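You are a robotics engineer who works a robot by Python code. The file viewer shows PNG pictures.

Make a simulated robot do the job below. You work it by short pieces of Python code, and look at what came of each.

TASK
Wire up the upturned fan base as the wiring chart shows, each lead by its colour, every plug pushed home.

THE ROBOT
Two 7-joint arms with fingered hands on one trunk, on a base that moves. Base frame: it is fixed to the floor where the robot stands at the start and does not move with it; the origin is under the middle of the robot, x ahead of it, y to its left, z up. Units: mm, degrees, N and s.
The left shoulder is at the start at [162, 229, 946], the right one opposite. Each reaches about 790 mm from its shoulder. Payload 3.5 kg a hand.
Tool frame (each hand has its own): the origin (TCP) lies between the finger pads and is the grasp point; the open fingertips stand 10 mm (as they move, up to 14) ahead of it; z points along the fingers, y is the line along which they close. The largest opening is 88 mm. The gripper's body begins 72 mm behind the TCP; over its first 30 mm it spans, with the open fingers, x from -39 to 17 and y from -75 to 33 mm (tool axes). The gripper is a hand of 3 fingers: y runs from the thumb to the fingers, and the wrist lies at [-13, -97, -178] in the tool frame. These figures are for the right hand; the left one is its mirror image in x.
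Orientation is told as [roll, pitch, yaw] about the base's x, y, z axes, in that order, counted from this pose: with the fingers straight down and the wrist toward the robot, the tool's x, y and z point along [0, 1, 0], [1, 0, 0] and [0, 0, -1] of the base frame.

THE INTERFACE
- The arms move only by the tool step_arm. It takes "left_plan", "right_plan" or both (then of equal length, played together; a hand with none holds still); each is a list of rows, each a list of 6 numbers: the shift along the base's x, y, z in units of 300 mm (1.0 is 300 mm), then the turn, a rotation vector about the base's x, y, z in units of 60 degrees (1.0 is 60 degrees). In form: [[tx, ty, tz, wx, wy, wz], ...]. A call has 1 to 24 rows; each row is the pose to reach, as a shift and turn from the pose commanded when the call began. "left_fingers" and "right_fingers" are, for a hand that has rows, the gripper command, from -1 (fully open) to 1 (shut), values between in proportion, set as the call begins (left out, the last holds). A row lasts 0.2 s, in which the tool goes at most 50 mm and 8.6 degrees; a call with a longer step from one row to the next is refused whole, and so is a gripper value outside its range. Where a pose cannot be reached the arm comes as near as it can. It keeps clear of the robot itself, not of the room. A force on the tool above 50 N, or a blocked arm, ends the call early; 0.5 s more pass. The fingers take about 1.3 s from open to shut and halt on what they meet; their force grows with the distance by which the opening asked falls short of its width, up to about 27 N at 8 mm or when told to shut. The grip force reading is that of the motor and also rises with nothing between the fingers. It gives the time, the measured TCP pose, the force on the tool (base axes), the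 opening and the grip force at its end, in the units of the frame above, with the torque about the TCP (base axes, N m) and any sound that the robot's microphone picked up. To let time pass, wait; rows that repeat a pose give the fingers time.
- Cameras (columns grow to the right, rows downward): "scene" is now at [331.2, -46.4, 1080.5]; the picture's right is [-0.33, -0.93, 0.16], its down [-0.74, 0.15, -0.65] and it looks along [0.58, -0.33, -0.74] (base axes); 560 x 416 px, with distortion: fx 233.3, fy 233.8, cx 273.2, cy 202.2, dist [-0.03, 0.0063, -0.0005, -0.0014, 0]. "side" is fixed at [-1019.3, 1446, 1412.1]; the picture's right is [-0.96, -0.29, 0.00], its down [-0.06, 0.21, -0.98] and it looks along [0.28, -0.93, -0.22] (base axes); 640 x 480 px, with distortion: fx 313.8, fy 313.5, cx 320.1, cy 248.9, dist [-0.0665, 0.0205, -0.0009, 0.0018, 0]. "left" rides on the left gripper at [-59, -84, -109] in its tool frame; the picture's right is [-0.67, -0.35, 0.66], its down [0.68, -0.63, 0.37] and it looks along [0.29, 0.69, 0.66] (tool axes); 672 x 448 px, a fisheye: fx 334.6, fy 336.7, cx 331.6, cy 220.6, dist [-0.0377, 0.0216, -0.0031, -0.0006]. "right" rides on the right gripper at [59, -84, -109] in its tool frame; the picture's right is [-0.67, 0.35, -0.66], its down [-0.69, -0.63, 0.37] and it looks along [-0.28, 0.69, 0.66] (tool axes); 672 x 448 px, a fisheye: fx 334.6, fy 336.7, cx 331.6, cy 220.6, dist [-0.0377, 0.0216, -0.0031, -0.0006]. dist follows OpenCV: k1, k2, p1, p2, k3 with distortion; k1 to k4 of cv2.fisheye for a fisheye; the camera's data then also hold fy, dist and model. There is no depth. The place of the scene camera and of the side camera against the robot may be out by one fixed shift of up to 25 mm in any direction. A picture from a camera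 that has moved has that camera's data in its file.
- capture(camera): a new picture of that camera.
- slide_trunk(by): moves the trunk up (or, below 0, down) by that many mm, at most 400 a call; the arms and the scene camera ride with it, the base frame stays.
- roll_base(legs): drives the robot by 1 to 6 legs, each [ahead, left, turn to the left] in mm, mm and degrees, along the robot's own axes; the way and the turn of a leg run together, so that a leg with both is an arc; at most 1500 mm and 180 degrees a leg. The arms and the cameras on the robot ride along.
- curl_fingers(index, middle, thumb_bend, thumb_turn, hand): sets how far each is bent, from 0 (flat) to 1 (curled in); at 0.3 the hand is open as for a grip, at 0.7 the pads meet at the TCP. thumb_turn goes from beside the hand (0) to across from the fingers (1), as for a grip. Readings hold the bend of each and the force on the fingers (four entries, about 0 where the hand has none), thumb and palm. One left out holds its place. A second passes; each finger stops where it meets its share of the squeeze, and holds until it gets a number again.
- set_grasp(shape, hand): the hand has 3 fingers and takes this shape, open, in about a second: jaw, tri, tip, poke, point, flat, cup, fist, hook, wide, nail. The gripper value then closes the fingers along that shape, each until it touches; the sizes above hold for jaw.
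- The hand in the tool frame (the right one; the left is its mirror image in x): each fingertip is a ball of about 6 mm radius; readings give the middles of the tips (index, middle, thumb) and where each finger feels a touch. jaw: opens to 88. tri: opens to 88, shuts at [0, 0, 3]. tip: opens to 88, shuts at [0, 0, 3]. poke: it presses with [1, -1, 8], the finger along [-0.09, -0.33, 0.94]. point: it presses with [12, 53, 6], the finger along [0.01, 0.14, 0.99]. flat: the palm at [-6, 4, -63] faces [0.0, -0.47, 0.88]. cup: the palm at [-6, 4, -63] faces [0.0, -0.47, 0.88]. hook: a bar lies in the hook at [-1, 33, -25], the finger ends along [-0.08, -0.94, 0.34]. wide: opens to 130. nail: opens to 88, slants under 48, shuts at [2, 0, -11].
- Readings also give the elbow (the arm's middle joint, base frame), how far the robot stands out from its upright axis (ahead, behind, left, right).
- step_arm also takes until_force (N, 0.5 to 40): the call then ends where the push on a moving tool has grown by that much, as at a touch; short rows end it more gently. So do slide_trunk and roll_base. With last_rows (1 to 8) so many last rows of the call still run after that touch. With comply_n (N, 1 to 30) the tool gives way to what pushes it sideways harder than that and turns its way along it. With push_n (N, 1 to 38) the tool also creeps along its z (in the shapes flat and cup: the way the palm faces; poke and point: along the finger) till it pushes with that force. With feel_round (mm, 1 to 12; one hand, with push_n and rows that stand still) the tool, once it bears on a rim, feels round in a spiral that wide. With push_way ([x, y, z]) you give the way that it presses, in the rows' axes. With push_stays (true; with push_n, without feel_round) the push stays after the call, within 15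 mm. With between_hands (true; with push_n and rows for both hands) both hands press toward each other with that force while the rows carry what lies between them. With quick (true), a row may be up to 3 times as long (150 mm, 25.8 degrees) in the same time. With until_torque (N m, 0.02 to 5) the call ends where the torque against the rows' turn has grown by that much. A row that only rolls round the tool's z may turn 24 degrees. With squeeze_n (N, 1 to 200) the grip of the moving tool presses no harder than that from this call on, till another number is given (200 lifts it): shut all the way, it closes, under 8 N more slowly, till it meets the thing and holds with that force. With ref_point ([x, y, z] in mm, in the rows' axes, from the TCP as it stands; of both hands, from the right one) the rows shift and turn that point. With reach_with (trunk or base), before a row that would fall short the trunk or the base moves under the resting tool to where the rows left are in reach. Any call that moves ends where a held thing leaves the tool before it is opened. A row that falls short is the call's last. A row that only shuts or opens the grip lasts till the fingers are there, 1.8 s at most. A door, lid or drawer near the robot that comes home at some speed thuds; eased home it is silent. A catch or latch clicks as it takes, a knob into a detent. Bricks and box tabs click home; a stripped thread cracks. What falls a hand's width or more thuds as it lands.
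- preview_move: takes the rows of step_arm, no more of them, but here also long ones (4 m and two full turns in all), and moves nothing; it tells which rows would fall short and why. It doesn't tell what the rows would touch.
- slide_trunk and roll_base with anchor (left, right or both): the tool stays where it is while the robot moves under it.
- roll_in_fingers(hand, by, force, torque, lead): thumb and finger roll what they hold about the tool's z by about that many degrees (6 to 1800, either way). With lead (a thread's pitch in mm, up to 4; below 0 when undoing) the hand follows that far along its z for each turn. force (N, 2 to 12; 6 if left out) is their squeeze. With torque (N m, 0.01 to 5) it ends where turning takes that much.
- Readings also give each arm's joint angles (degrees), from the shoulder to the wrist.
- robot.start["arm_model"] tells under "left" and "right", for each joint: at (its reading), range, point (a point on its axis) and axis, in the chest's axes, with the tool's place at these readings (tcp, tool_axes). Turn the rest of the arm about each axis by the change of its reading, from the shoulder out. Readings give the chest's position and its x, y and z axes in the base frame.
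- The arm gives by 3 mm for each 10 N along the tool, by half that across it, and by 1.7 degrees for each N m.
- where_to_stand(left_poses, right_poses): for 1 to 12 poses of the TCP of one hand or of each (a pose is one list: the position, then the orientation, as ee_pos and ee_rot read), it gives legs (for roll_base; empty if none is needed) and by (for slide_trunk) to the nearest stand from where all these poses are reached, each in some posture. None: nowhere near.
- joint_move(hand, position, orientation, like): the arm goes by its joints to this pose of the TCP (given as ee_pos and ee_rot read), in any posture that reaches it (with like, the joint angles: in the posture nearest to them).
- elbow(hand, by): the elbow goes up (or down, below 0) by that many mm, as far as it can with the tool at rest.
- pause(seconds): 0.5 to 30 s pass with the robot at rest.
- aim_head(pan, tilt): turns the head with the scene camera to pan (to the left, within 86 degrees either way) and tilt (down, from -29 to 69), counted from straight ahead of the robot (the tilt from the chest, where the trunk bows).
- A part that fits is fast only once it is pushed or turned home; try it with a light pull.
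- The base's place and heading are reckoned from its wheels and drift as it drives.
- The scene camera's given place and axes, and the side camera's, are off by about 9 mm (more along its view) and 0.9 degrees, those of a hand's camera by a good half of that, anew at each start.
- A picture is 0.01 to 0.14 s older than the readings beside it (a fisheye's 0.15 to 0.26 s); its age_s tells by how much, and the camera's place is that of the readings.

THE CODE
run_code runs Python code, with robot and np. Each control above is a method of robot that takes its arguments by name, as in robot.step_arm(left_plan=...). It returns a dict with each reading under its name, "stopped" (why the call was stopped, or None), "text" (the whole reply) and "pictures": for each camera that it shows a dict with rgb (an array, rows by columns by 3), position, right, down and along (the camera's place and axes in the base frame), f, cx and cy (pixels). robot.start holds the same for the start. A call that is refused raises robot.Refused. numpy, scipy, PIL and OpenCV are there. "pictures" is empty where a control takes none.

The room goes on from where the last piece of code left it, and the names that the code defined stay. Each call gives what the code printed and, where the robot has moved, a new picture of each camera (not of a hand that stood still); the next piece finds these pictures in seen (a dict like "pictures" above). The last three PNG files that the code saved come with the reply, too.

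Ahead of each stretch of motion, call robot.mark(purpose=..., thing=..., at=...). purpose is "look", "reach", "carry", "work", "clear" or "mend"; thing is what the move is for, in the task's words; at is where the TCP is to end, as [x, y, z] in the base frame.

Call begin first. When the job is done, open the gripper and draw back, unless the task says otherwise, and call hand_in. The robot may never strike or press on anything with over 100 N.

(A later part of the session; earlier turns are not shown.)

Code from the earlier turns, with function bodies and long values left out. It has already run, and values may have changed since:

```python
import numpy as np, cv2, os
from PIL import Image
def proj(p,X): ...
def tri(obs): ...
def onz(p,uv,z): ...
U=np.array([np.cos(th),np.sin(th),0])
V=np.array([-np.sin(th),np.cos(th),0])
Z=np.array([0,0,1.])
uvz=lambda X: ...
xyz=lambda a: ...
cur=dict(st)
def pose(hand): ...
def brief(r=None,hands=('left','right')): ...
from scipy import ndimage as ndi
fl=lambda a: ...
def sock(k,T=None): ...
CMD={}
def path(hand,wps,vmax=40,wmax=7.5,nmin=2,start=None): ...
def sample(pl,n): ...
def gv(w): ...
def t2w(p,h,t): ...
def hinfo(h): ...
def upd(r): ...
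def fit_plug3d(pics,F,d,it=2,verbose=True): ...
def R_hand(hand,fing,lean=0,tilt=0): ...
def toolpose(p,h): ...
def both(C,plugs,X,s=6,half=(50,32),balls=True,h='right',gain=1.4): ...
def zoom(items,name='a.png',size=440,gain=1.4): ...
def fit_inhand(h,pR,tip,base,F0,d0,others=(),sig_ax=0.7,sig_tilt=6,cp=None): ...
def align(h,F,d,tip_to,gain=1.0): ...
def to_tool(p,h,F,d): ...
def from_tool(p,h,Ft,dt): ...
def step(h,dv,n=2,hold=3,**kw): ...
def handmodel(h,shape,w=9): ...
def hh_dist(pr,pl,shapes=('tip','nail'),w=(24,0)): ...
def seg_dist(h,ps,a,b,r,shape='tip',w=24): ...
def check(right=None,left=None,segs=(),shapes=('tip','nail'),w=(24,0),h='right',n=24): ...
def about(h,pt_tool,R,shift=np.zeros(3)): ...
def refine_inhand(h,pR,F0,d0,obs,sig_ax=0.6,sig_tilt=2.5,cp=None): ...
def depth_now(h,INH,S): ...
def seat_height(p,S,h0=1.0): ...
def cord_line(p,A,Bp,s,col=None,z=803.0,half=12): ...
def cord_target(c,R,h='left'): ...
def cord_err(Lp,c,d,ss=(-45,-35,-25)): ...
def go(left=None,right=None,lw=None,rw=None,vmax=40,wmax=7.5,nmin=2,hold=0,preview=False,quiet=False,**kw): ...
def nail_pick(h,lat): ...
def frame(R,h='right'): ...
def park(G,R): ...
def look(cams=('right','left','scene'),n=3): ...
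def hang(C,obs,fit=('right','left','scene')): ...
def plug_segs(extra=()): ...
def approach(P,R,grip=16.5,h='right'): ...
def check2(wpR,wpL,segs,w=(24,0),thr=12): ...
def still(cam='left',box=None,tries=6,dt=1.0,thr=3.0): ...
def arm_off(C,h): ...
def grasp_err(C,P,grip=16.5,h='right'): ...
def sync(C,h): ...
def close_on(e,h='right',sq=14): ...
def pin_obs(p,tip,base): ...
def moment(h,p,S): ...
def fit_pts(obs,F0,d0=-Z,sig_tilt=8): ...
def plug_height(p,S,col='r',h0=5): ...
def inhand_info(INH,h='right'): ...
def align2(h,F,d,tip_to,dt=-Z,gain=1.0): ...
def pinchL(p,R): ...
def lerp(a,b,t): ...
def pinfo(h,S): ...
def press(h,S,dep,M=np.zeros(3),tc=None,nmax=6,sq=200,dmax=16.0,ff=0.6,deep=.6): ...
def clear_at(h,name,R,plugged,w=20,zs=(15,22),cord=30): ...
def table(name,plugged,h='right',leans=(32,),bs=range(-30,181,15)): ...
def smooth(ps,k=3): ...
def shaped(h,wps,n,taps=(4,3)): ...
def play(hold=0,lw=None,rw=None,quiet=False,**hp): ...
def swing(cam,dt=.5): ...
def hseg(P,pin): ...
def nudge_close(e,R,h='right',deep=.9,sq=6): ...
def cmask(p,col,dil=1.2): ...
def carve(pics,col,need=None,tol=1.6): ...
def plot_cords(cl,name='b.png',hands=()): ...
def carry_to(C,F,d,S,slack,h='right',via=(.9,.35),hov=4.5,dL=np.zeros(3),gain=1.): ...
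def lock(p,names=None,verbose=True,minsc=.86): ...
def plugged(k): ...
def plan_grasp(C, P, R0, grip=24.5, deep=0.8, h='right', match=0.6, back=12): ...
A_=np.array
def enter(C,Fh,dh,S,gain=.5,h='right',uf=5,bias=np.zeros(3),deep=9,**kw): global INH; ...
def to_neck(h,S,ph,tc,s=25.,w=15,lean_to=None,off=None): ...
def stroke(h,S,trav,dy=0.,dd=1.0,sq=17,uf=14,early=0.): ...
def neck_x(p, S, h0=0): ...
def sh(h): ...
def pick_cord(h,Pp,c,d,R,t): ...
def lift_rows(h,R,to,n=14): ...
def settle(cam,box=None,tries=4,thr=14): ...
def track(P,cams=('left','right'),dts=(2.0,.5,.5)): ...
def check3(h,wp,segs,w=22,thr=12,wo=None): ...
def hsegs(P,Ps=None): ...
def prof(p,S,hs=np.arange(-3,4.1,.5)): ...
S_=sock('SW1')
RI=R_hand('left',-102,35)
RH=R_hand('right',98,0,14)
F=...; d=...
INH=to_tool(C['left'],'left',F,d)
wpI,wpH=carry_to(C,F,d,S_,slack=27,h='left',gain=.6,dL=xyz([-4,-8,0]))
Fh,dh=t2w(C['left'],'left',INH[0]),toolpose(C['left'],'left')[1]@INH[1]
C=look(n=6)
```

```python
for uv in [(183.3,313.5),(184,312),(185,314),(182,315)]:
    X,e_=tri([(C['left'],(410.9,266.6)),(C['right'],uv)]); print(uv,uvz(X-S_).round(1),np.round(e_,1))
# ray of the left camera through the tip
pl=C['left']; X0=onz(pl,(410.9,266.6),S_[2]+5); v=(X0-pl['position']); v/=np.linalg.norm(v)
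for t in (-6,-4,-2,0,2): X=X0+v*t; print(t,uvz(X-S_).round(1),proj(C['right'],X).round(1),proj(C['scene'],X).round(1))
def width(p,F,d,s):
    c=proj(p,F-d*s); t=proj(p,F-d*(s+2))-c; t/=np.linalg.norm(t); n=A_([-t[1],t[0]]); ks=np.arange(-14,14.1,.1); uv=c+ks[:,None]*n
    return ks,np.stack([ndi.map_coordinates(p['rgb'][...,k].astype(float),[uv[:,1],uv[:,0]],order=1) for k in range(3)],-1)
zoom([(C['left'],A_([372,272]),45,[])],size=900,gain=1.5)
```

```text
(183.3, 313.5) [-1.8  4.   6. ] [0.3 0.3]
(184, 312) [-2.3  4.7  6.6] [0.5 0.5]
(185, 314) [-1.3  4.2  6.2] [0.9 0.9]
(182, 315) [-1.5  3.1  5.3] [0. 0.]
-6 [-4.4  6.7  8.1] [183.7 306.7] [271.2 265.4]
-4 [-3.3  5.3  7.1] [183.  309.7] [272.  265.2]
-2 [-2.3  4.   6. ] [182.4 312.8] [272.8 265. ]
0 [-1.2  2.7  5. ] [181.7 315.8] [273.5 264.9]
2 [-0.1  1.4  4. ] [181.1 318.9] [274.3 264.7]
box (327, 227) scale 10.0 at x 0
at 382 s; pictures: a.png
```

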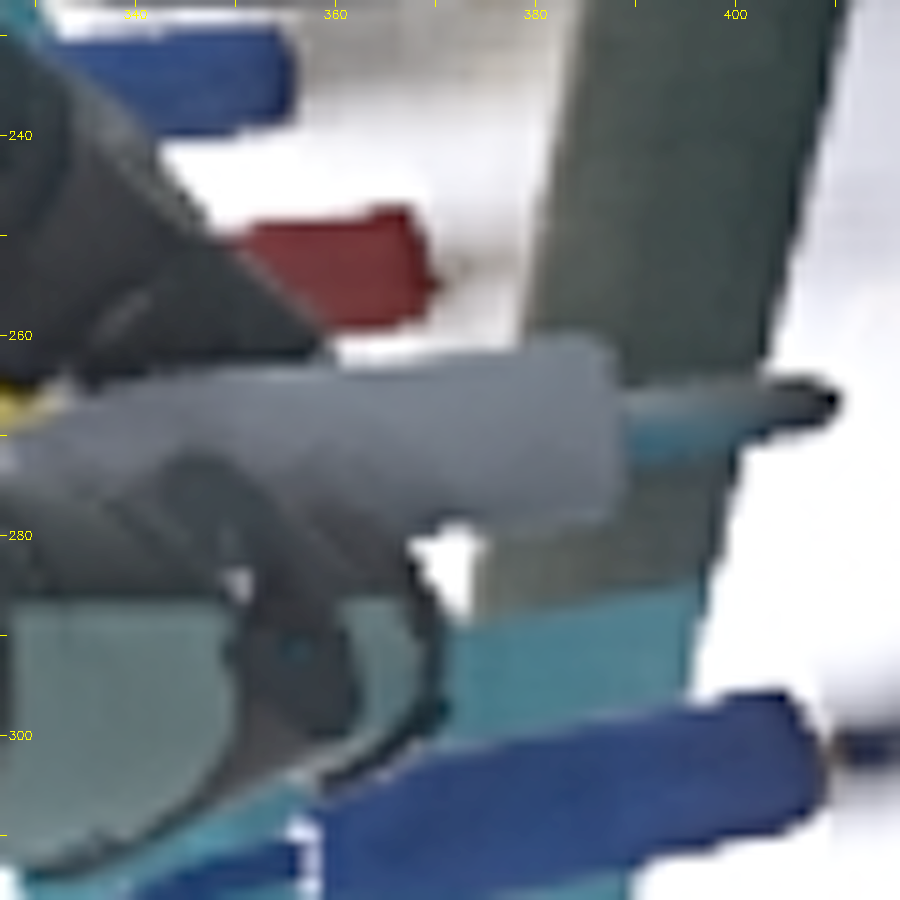

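```python
cp=A_([-2.9,-1.0,1.0])
obs=pin_obs(C['left'],(410.7,266.7),(391,268.8))+[(C['left'],2,A_([382,269.8]),.35,True),(C['left'],9,A_([369,271.5]),.5,True),(C['right'],-13,A_([183.2,313.3]),.8)]
F,d=refine_inhand('left',C['left'],Fh,dh,obs,sig_tilt=4,sig_ax=1.2,cp=cp)
print(uvz(F+14*d-S_),to_tool(C['left'],'left',F,d))
zoom([(C['left'],F+Z*4,50,[(F,d)]),(C['right'],F+Z*10,30,[(F,d)])],size=700)
```

```text
chi2 2.9 tip [578.3  142.02 907.1 ] sd [0.32 0.37 0.34] d [-0.019  0.086 -0.996] tilt 5.0 grip at 18.0
[-1.96039757  3.65239184  5.48788112] (array([-14.26699304,  -3.27690317,  14.80895708]), array([-0.61482257, -0.12470608,  0.7787436 ]))
box (329, 220) scale 7.0 at x 0
box (167, 272) scale 11.67 at x 700
at 382 s; pictures: a.png
```

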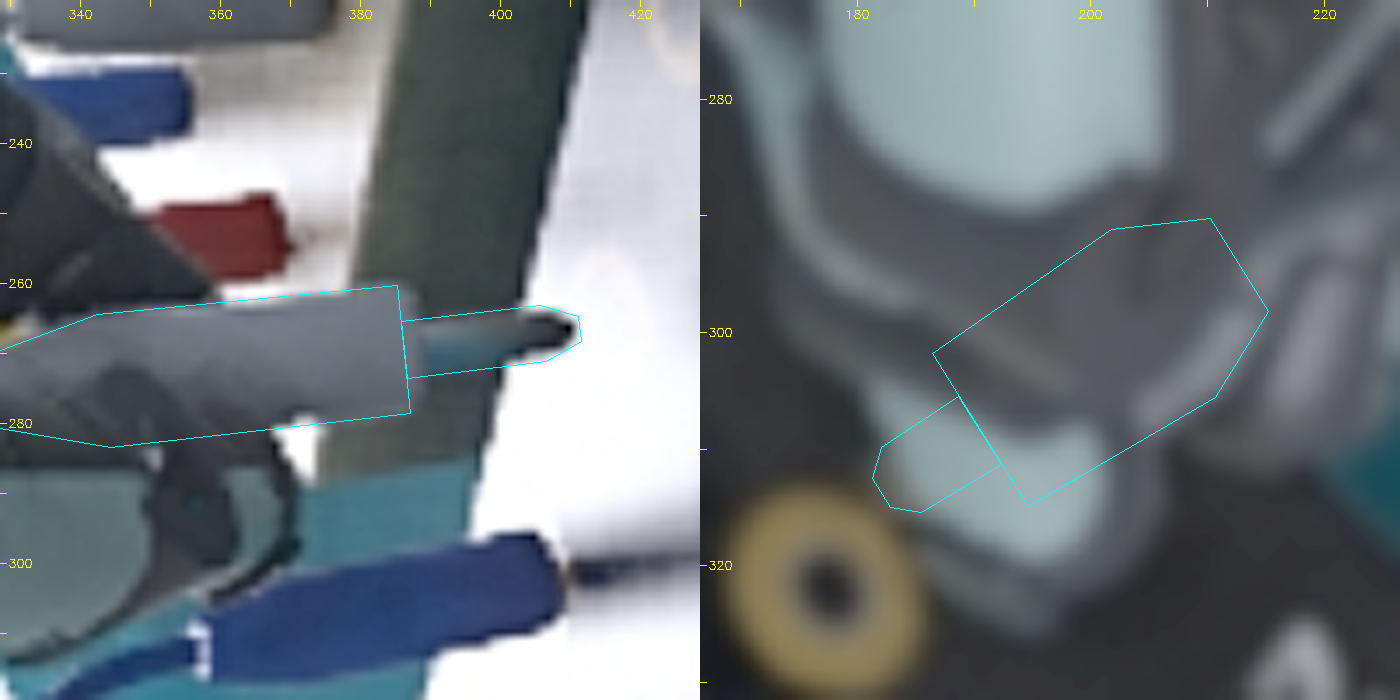

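```python
robot.mark(purpose='work',thing='grey lead plug into switch 1',at=fl(S_+Z*25))
p,dep,M,ph,tc=enter(C,F,d,S_,h='left',gain=.7,uf=4.5,deep=8.5,bias=xyz([0,-.15,0]))
C=look(('left','right'))
zoom([(C['left'],S_+Z*12,45,[(S_+Z*(14-dep),-Z)]),(C['right'],S_+Z*8,25,[])],size=600)
```

```text
STOPPED: stopped in row 6 (left hand): the force on the tool changed by as much as was asked; the commanded pose now lies on the row's line, as far along as the tool got
left uvz [581.9 134.9 932.7] rot [37.6, -6.0, -125.1] F [ 0.2 -0.1  2.7] w 0.3 gf 6.0 q [ 44.  35. -28. 131.  82. -86. -17.] el [412. 482. 909.]
{'grip_width': 0.3, 'grip_force': 6.0, 'finger forces': [6.4, 0.1, 0.0, 0.0, 6.4, 0.0], 'fingertips': [[-2.1, 5.6, 4.1], [7.0, -1.6, -49.1], [-0.4, -8.8, 3.1]], 'touch': [[-3.2, 3.9, 1.1], None, [-2.0, -5.1, 2.2]]}
   depth 1.0 ph 9.2 TC deep 3.8 y 2.0 | tips deep 3.3 y 0.5 z 29.9 dz 0.3 | F deep 0.2 y 0.1 | M deep 35 y 12
lock left 8 rms 0.19 [-0.98  0.87 -1.31  0.03  0.1   0.05]
lock right 3 rms 0.07 [-0.54 -1.05 -0.97 -0.01 -0.01  0.04]
box (343, 225) scale 6.67 at x 0
box (157, 293) scale 12.0 at x 600
at 384 s; pictures: scene, left, side, a.png
```

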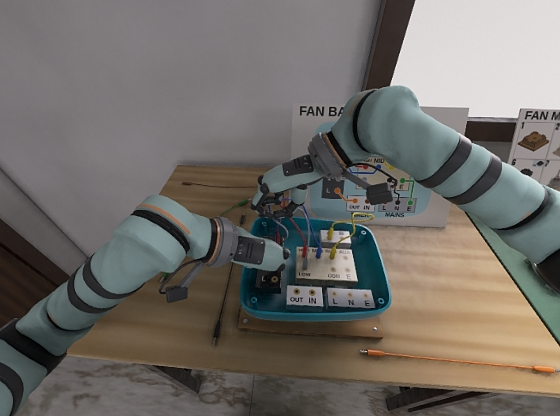

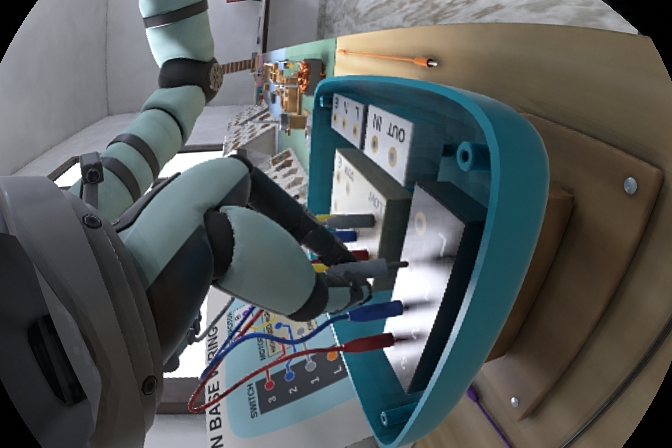

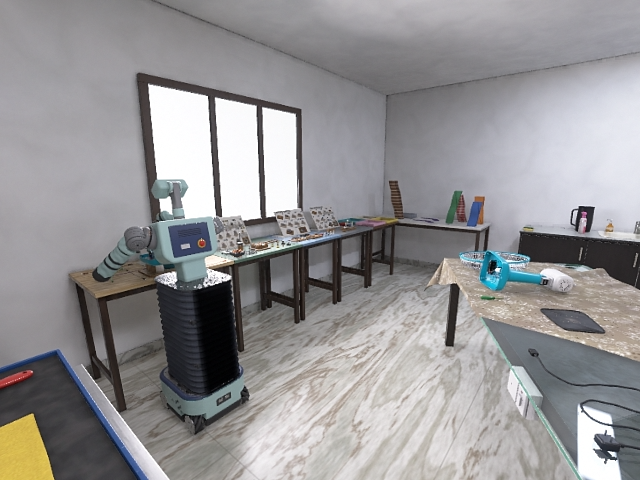

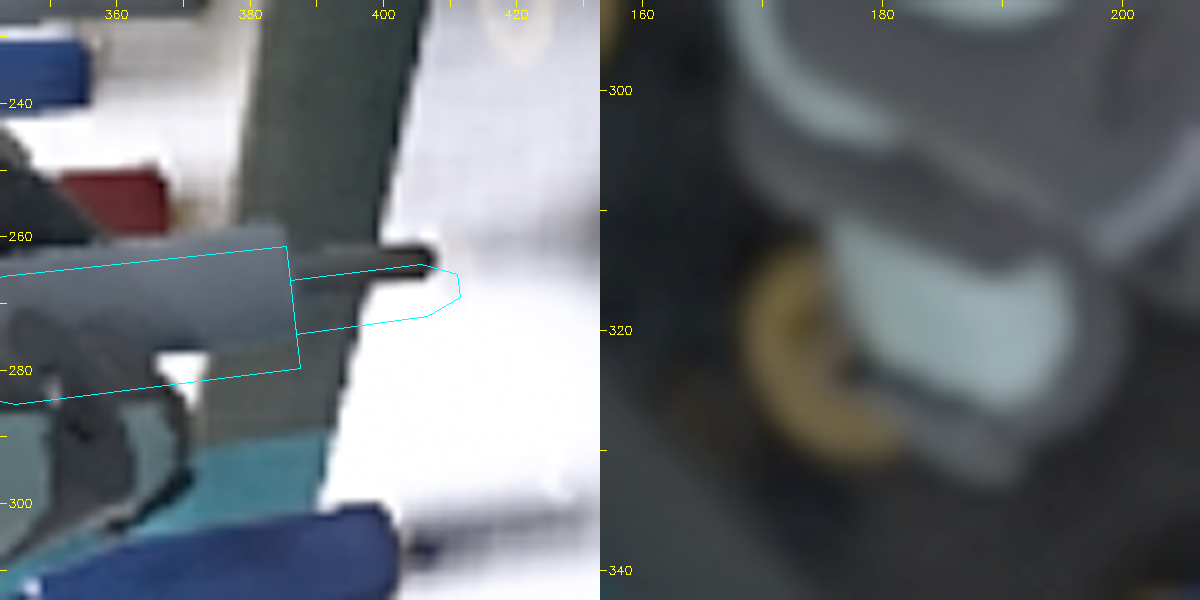

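```python
C=look(('left','right'),n=6)
print(proj(C['left'],S_),proj(C['right'],S_))
a,Rl=toolpose(C['left'],'left'); print('INH tip now',uvz(t2w(C['left'],'left',INH[0]+14*INH[1])-S_))
for z in (0,.5,1): X=onz(C['left'],(407.3,263.6),S_[2]+z); print(z,uvz(X-S_).round(1),proj(C['right'],X).round(1))
zoom([(C['right'],A_([178,319]),14,[]),(C['left'],A_([405,265]),16,[])],size=700,gain=1.0)
im=Image.open('a.png'); a_=np.array(im).astype(float); a_[:,:700]=np.clip(a_[:,:700]*2,0,255); a_[:,700:]=np.where(a_[:,700:]>200,(a_[:,700:]-200)*4.6,a_[:,700:]); Image.fromarray(a_.clip(0,255).astype(np.uint8)).save('a.png')
```

```text
lock left 8 rms 0.19 [-1.    0.87 -1.33  0.03  0.1   0.05]
lock right 3 rms 0.07 [-0.56 -1.04 -0.94 -0.01 -0.01  0.04]
[409.61647967 267.61289039] [177.18855101 321.6483654 ]
INH tip now [-0.3818963  -0.22274302 -1.0278818 ]
0 [-0.5 -2.9  0. ] [174. 324.]
0.5 [-1.  -2.2  0.5] [174.4 322.4]
1 [-1.6 -1.4  1. ] [174.7 320.7]
box (164, 305) scale 25.0 at x 0
box (389, 249) scale 21.88 at x 700
at 384 s; pictures: a.png
```

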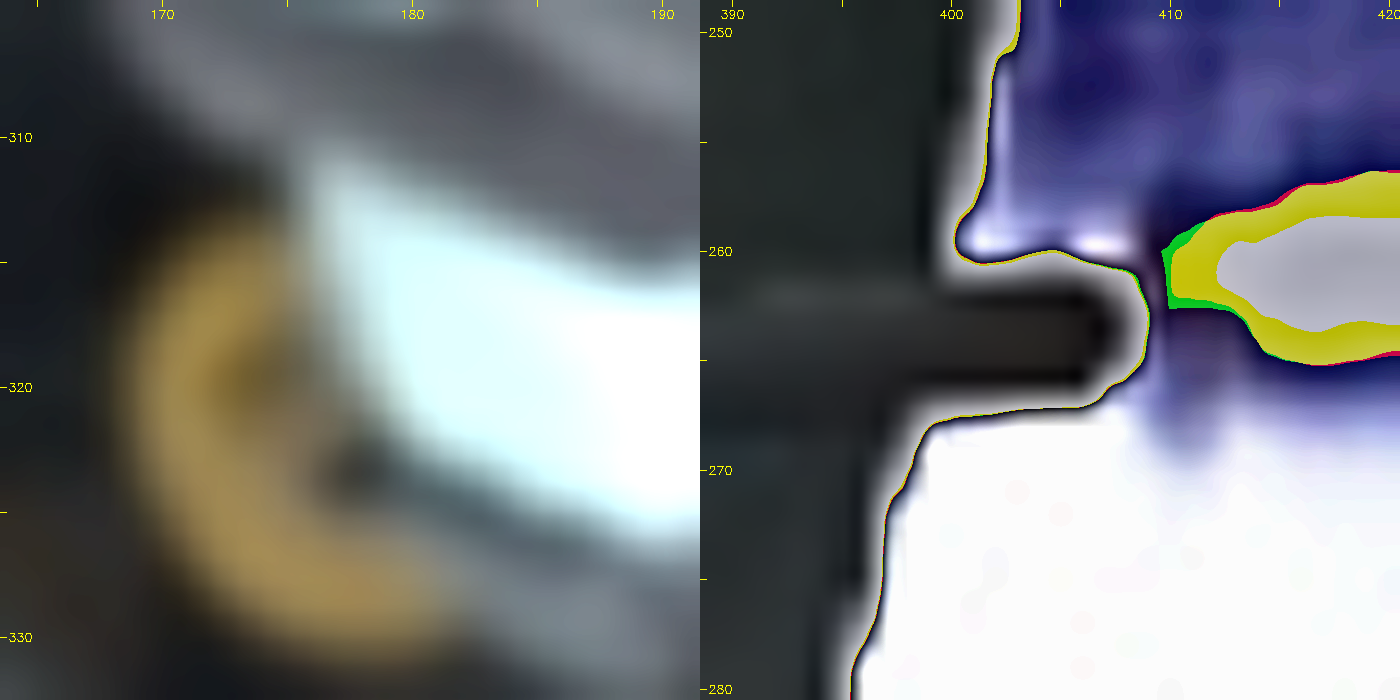

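```python
pl=C['left']; x0,y0,x1,y1=390,212,440,282; s=12
im=cv2.resize(pl['rgb'][y0:y1,x0:x1].astype(np.float32),None,fx=s,fy=s,interpolation=cv2.INTER_CUBIC)
a1=np.clip((im-150)*2.4,0,255).astype(np.uint8)
chrom=np.clip(128+(im[...,0]-im[...,2])*8,0,255).astype(np.uint8); a2=np.dstack([chrom]*3)
for a_ in (a1,a2):
  for k in ('SW1','SWL'):
    for r_ in (2,5.5):
        pts=proj(pl,np.array([sock(k)+r_*(U*np.cos(t)+V*np.sin(t)) for t in np.linspace(0,6.3,30)]))
        cv2.polylines(a_,[((pts-[x0,y0]+.5)*s).astype(np.int32)],True,(255,0,0),1)
Image.fromarray(np.hstack([a1,a2])).save('a.png'); print(pl['det'],proj(pl,sock('SWL')))
```

```text
{'AUX': array([335.19652695, 205.34549254]), 'COM': array([347.27973466, 188.09438879]), 'ME': array([337.83288245, 176.53816476]), 'OUT': array([391.93875069, 156.10013088]), 'IN': array([374.04672242, 142.99736606]), 'L': array([354.50360676, 130.29718759]), 'N': array([343.39938495, 123.13057421]), 'E': array([334.54709901, 117.23614321])} [419.92593359 221.95325939]
at 384 s; pictures: a.png
```

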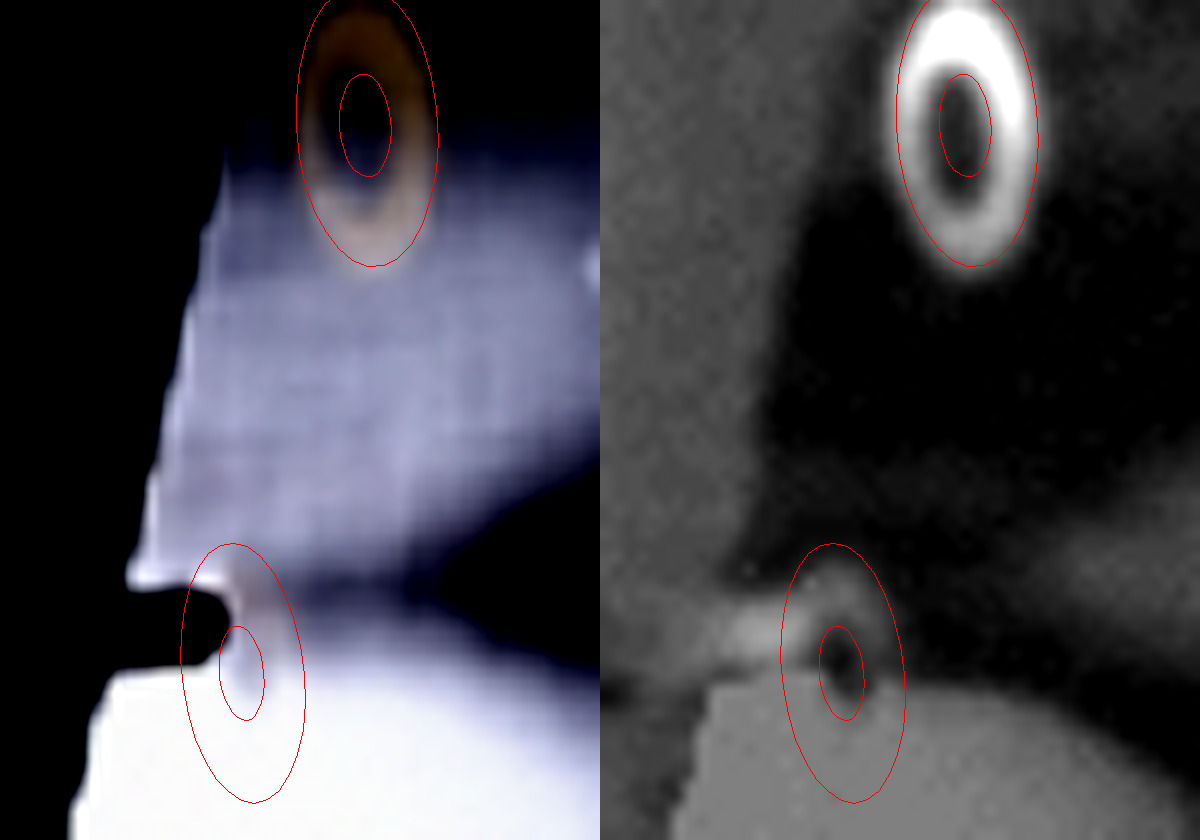

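```python
def reenter(h,shift,up=1.8,deep=8.5,uf=4.5,**kw):
    sh=xyz([shift[0],shift[1],0])
    offs=[Z*up*.7+sh*.15,Z*up+sh*.8,Z*up*.8+sh,Z*.2+sh,-Z*2+sh,-Z*4.5+sh,-Z*7+sh,-Z*deep+sh,-Z*deep+sh]
    r=upd(robot.step_arm(**{h+'_plan':[fl(np.r_[o/300,0,0,0]) for o in offs[:3]]}))
    r=upd(robot.step_arm(**{h+'_plan':[fl(np.r_[(o-offs[2])/300,0,0,0]) for o in offs[3:]]},until_force=uf,**kw)); CMD.pop(h,None); cur.pop(h+'_mean force',None); brief(r,[h]); hinfo(h)
    return pinfo(h,S_)
tip=S_+xyz([-1.5,-1.5,0]); dn=toolpose(C['left'],'left')[1]@INH[1]; INH=to_tool(C['left'],'left',tip-14*dn,dn)
robot.mark(purpose='mend',thing='grey lead plug into switch 1',at=fl(S_+Z*25))
p,dep,M,ph,tc=reenter('left',(1.5,1.5))
C=look(('left','right'))
zoom([(C['left'],S_+Z*12,45,[(S_+Z*(14-dep),-Z)]),(C['right'],S_+Z*8,25,[])],size=600)
```

```text
left uvz [584.4 136.5 924.1] rot [37.6, -5.9, -125.1] F [-0.1 -0.3  0.4] w 0.3 gf 3.0 q [ 43.  35. -28. 130.  81. -84. -19.] el [408. 484. 905.]
{'grip_width': 0.3, 'grip_force': 3.0, 'finger forces': [0.9, 0.0, 0.1, 0.0, 0.7, 0.1], 'fingertips': [[-2.2, 1.7, 2.7], [7.0, -2.5, -44.9], [1.2, -6.2, 3.4]], 'touch': [[-3.8, 0.9, -16.4], None, [-5.2, -6.2, -16.3]]}
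   depth 9.4 ph 8.1 TC deep 5.6 y 1.4 | tips deep 5.4 y -0.9 z 21.3 dz 0.7 | F deep -0.0 y 0.3 | M deep 9 y 24
lock left 5 rms 0.18 [-0.65 -0.4  -1.62  0.16 -0.02  0.12]
lock right 3 rms 0.06 [-0.59 -1.4  -0.99 -0.01 -0.01  0.05]
box (326, 223) scale 6.67 at x 0
box (157, 293) scale 12.0 at x 600
at 386 s; pictures: scene, left, side, a.png
```

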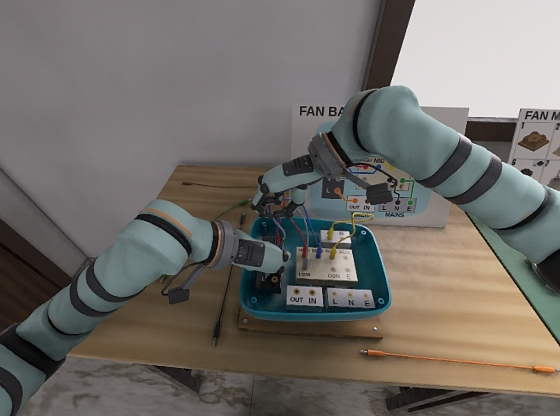

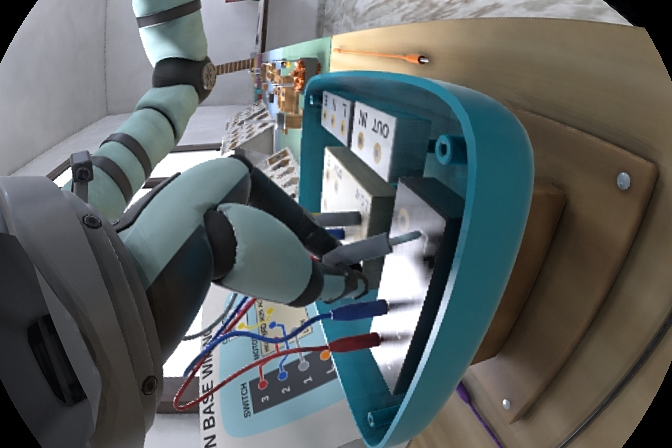

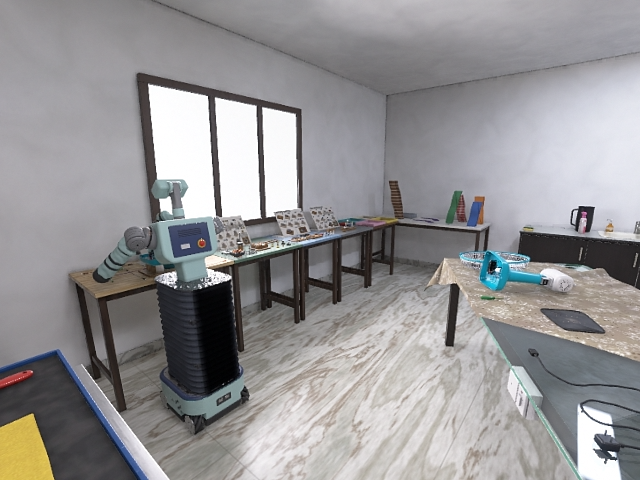

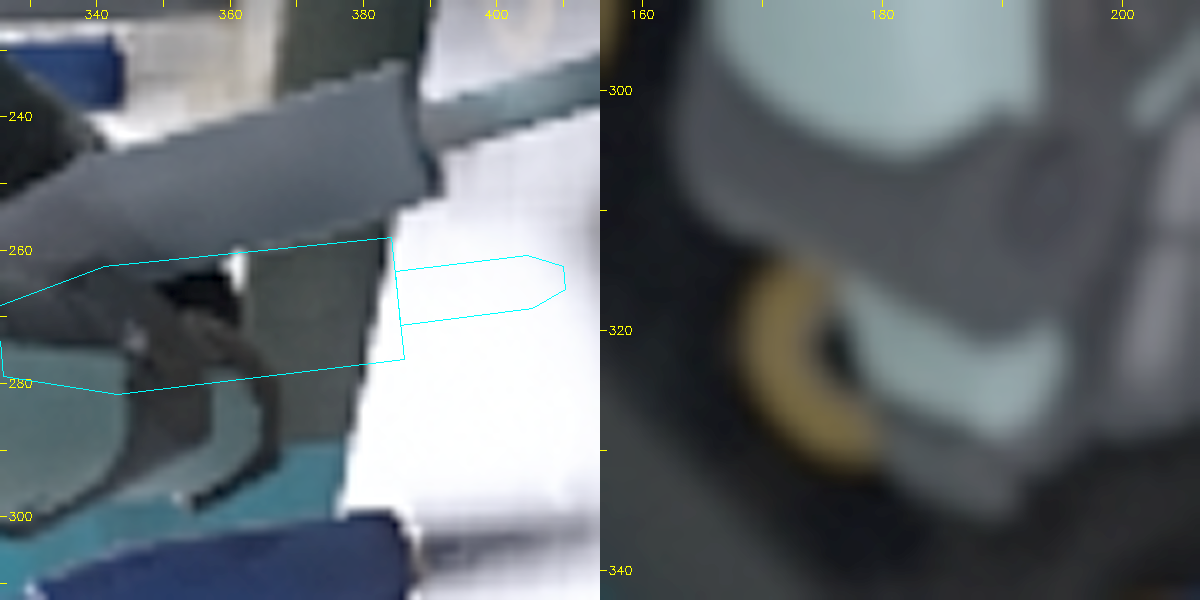

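```python
p0,R0=pose('left'); CMD['left']=(p0,R0); hl,y=frame(RI,'left')
pH,RHc=CMD['right']
pHw=xyz([604,147,1052])
wait=xyz([574,132,960])+hl*32+Z*22
L=[(p0,R0)]*2+sample(path('left',[(p0+Z*16+hl*6,R0),(wait,RI)]),9)
Rr=[(pH,RHc)]*1+shaped('right',[(pHw,RH)],6)
print([hh_dist(b,a,('nail','tip'),(0,22))[0] for a,b in zip(L,Rr)])
robot.mark(purpose='mend',thing='second plug of the grey lead',at=fl(wait))
r=play(left=L,right=Rr,lw=22)
upd(robot.pause(seconds=3.0))
C=look(); Fw=xyz([574,131,943])
zoom([(C['left'],Fw+Z*15,60,[(Fw,-Z)]),(C['right'],Fw+Z*15,40,[(Fw,-Z)]),(C['scene'],Fw+Z*15,30,[(Fw,-Z)])])
```

```text
[np.float64(25.9), np.float64(25.9), np.float64(26.6), np.float64(29.5), np.float64(33.1), np.float64(35.9), np.float64(39.1), np.float64(42.8), np.float64(47.0), np.float64(51.7), np.float64(53.3)]
left 12 max step 9 mm 1.1 deg
right 12 max step 9 mm 0.0 deg
left uvz [541.6 138.9 982. ] rot [34.9, 0.0, -124.8] F [-0.   0.1  0.5] w 19.6 gf 0.1 q [ 58.  41. -31. 139.  92. -97.   4.] el [458. 492. 976.]
right uvz [ 603.2  148.2 1053.7] rot [-0.4, -13.6, 75.1] F [-0.1  0.4 -0.2] w 0.0 gf 8.5 q [ 85.  41. -44.  98. 130. -81.  -3.] el [ 516. -224. 1089.]
lock right 5 rms 0.03 [-0.73 -1.15 -0.24  0.04 -0.02  0.02]
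lock left 7 rms 0.18 [-1.12  1.19 -1.61 -0.04  0.15  0.04]
lock scene 8 rms 0.11 [ 1.1   0.78  0.52 -0.05  0.06 -0.01]
box (313, 243) scale 3.67 at x 0
box (130, 283) scale 5.5 at x 440
box (249, 221) scale 7.33 at x 880
at 393 s; pictures: scene, right, left, side, a.png
```

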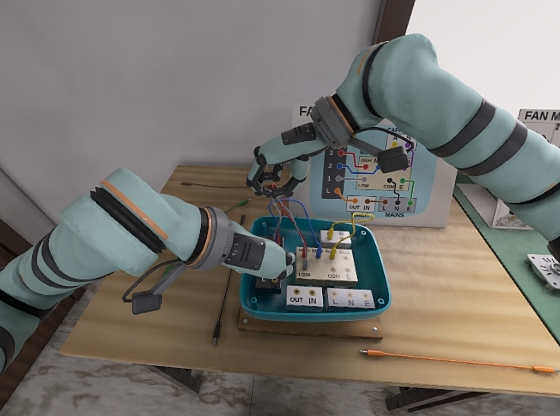

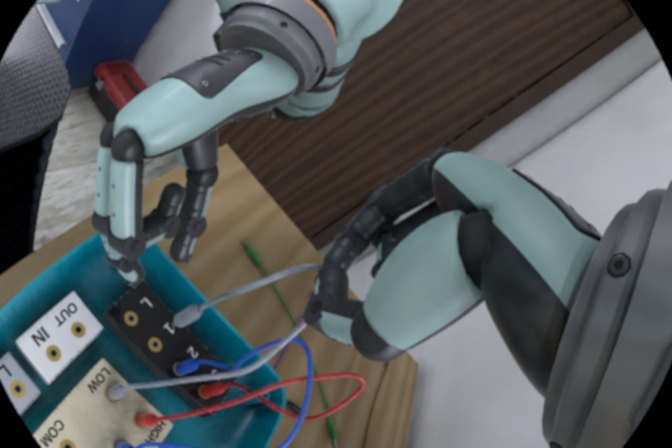

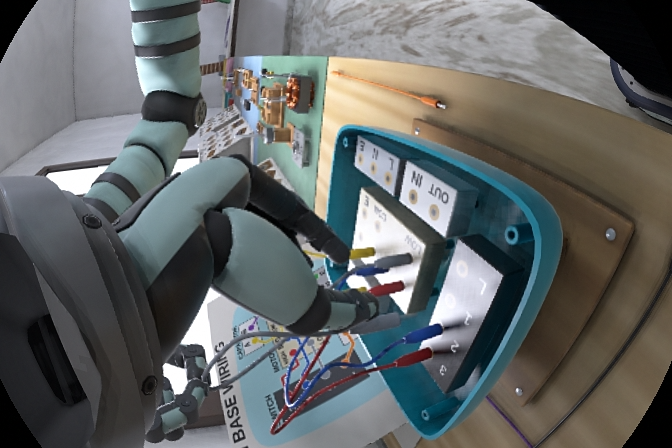

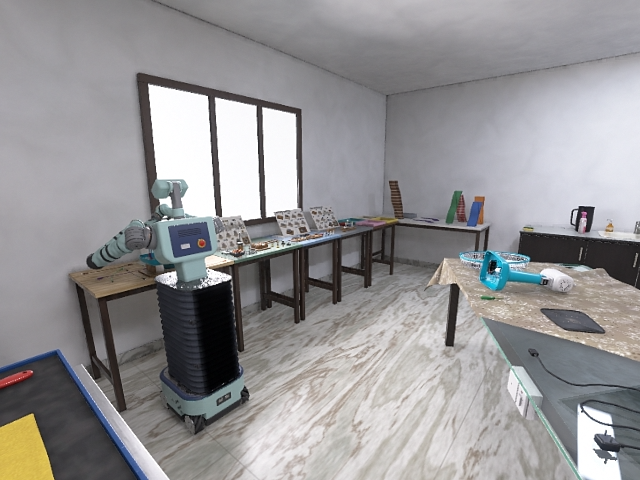

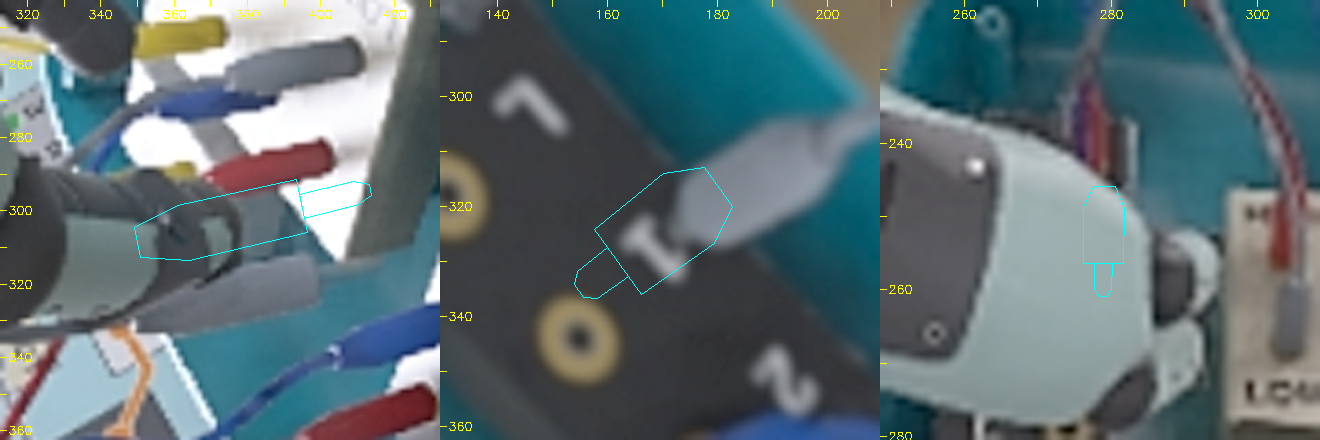

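```python
P=fit_pts([(C['left'],-13.6,(416,313),1.2),(C['left'],2,(394,318.5),.6,True),(C['left'],30,(346,330),2),(C['right'],-13.6,(171,327),1.2),(C['right'],30,(201,308.5),1.5)],Fw)
P=fit_plug3d([C['right']],*P,it=1) if False else P
upd(robot.pause(seconds=.7)); C=look(('left','right'))
zoom([(C['left'],P[0]+Z*10,45,[P]),(C['right'],P[0]+Z*12,30,[P])],size=600)
```

```text
chi2 3.3 F [578.2 142.5 948. ] d [-0.034  0.023 -0.999]
lock left 7 rms 0.18 [-1.08  1.17 -1.58 -0.05  0.14  0.04]
lock right 5 rms 0.03 [-0.74 -1.16 -0.24  0.03 -0.02  0.03]
box (335, 276) scale 6.67 at x 0
box (157, 286) scale 10.0 at x 600
at 394 s; pictures: scene, side, a.png
```

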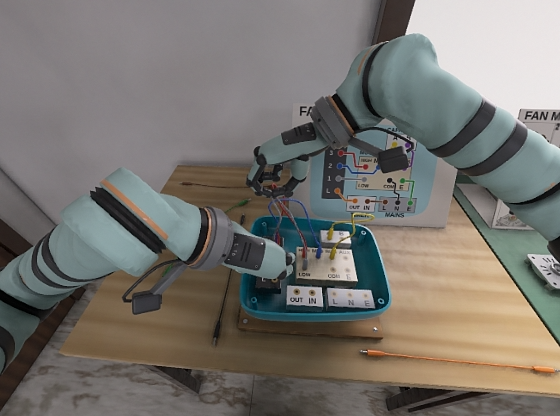

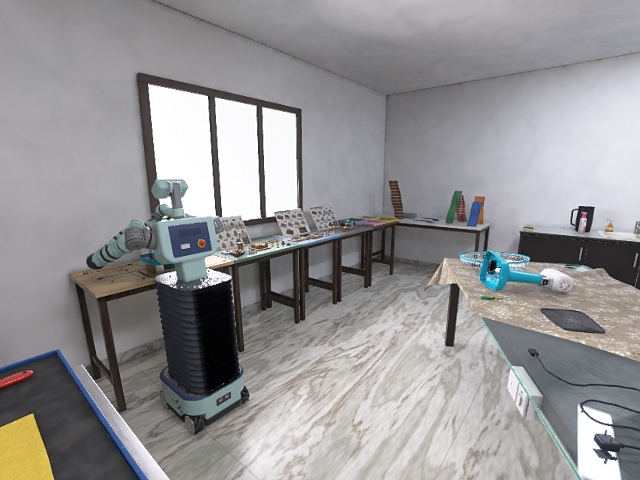

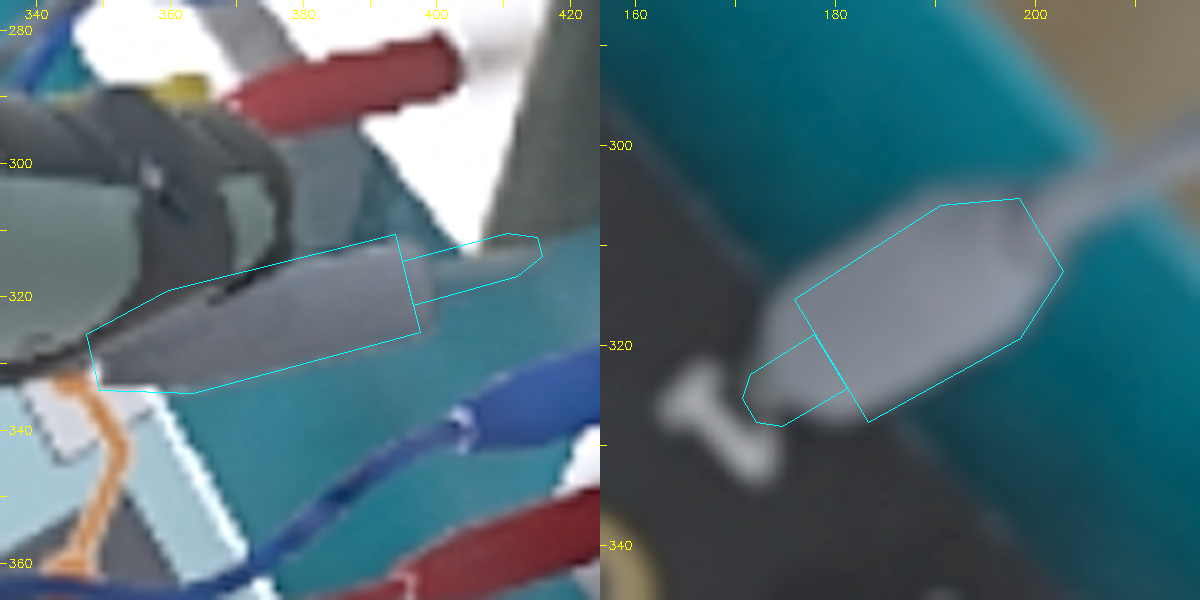

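```python
Pr=fit_plug3d([C['right']],*P,it=2)
ob=[(C['right'],s,proj(C['right'],Pr[0]-Pr[1]*s),.4,True) for s in (3,22)]+[(C['right'],12,proj(C['right'],Pr[0]-Pr[1]*12),.6)]
P=fit_pts(ob+[(C['left'],-13.6,(416.3,313),.7),(C['left'],2,(393,318.6),.4,True),(C['left'],30,(348,330.5),1.0)],*P)
G,RG,wp=plan_grasp(C,P,R_hand('left',-102,33),grip=17,deep=.0,h='left',back=16)
check3('left',wp,hsegs(P),w=20)
robot.mark(purpose='mend',thing='second plug of the grey lead',at=fl(wp[-1][0]))
r=go(left=wp,vmax=14,hold=2)
C=look()
e=grasp_err(C,P,17,'left')
both(C,[P],P[0]+Z*12,h='left')
```

```text
F [590.8 228.4 739.2] d [-0.128 -0.648  0.751] tilt 138.6
chi2 1100.4 F [580.6 138.  941.9] d [-0.078  0.285 -0.955]
in-hand lean 40.8 ytilt -6.2
hands 10.6 ('ix0', 'wrist')
  hang 3.4 ('ix2', 14) end 3.4
left uvz [581.1 133.6 958.8] rot [32.8, 9.0, -125.1] F [-0.5 -0.1 -1.4] w 19.6 gf 0.0 q [  64.   38.  -38.  128.   93. -102.    1.] el [476. 469. 990.]
lock right 3 rms 0.02 [-0.89 -0.79 -0.01  0.03 -0.03  0.02]
lock left 8 rms 0.10 [-0.38  0.23 -1.88 -0.01  0.03  0.03]
lock scene 10 rms 0.11 [ 0.91  0.64  0.11 -0.05  0.06 -0.04]
err lean -0.6 fingers -0.8 up 0.1 tips [-0.  -0.9  3.7]
at 395 s; pictures: scene, left, side, a.png
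```

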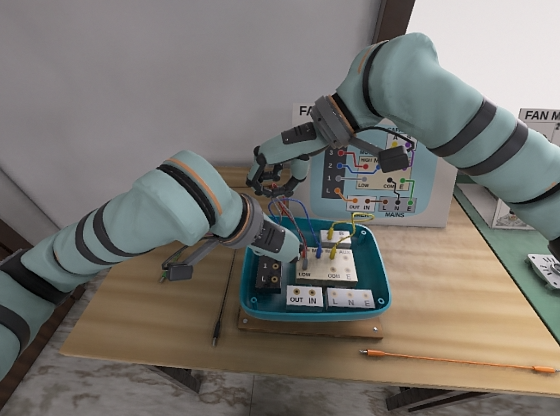

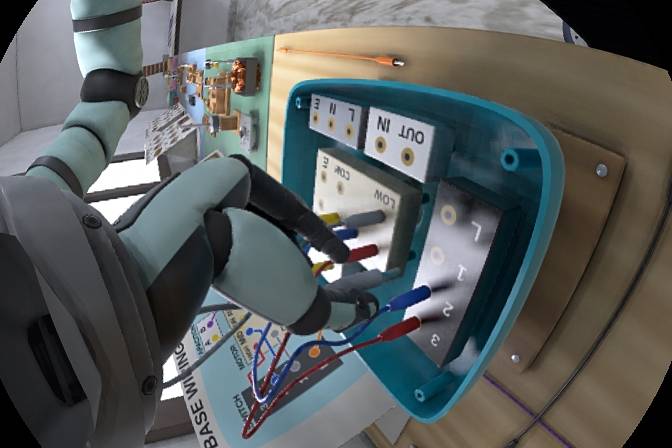

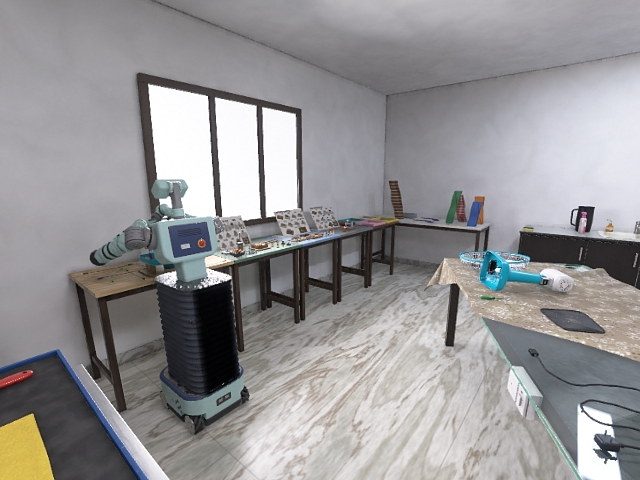

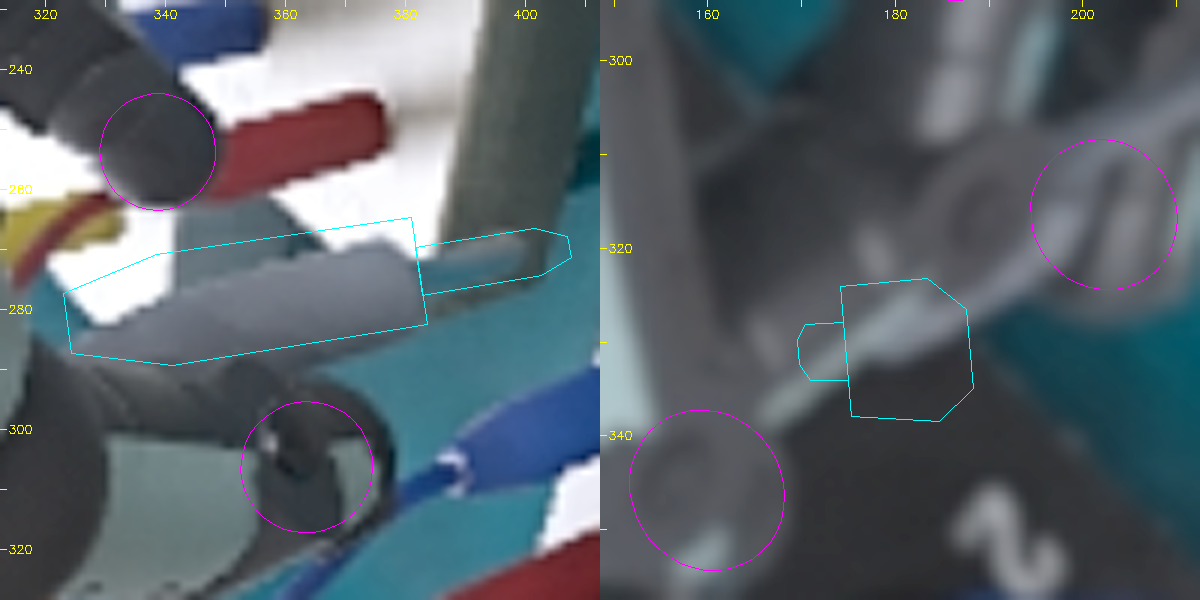

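```python
P=(xyz([578.1,142.6,948.0]),xyz([-.034,.023,-.999]))
G,RG,wp=plan_grasp(C,P,R_hand('left',-102,33),grip=17,deep=.0,h='left')
wp=[(wp[-1][0]+frame(RG,'left')[0]*1.0,RG)]
check3('left',wp,hsegs(P),w=20)
r=go(left=wp,vmax=5,wmax=3,hold=5)
C=look()
e=grasp_err(C,P,17,'left')
both(C,[P],P[0]+Z*12,h='left')
```

```text
in-hand lean 35.2 ytilt -0.4
hands 11.3 ('ix0', 'wrist')
  hang -3.7 ('th2', 0) end 3.5
left uvz [576.8 143.2 964.9] rot [33.1, 0.7, -125.1] F [ 0.1 -0.2  0.5] w 19.6 gf 0.1 q [ 57.  40. -31. 130.  93. -94.  -5.] el [452. 488. 966.]
lock right 5 rms 0.04 [-0.73 -1.17 -0.25  0.04 -0.02  0.02]
lock left 8 rms 0.08 [-1.92 -0.17 -1.32 -0.04  0.   -0.02]
lock scene 10 rms 0.11 [ 0.85  0.63  0.02 -0.06  0.06 -0.04]
err lean -0.7 fingers 0.7 up 0.2 tips [-0.  -0.9  3.7]
at 397 s; pictures: scene, left, side, a.png
```

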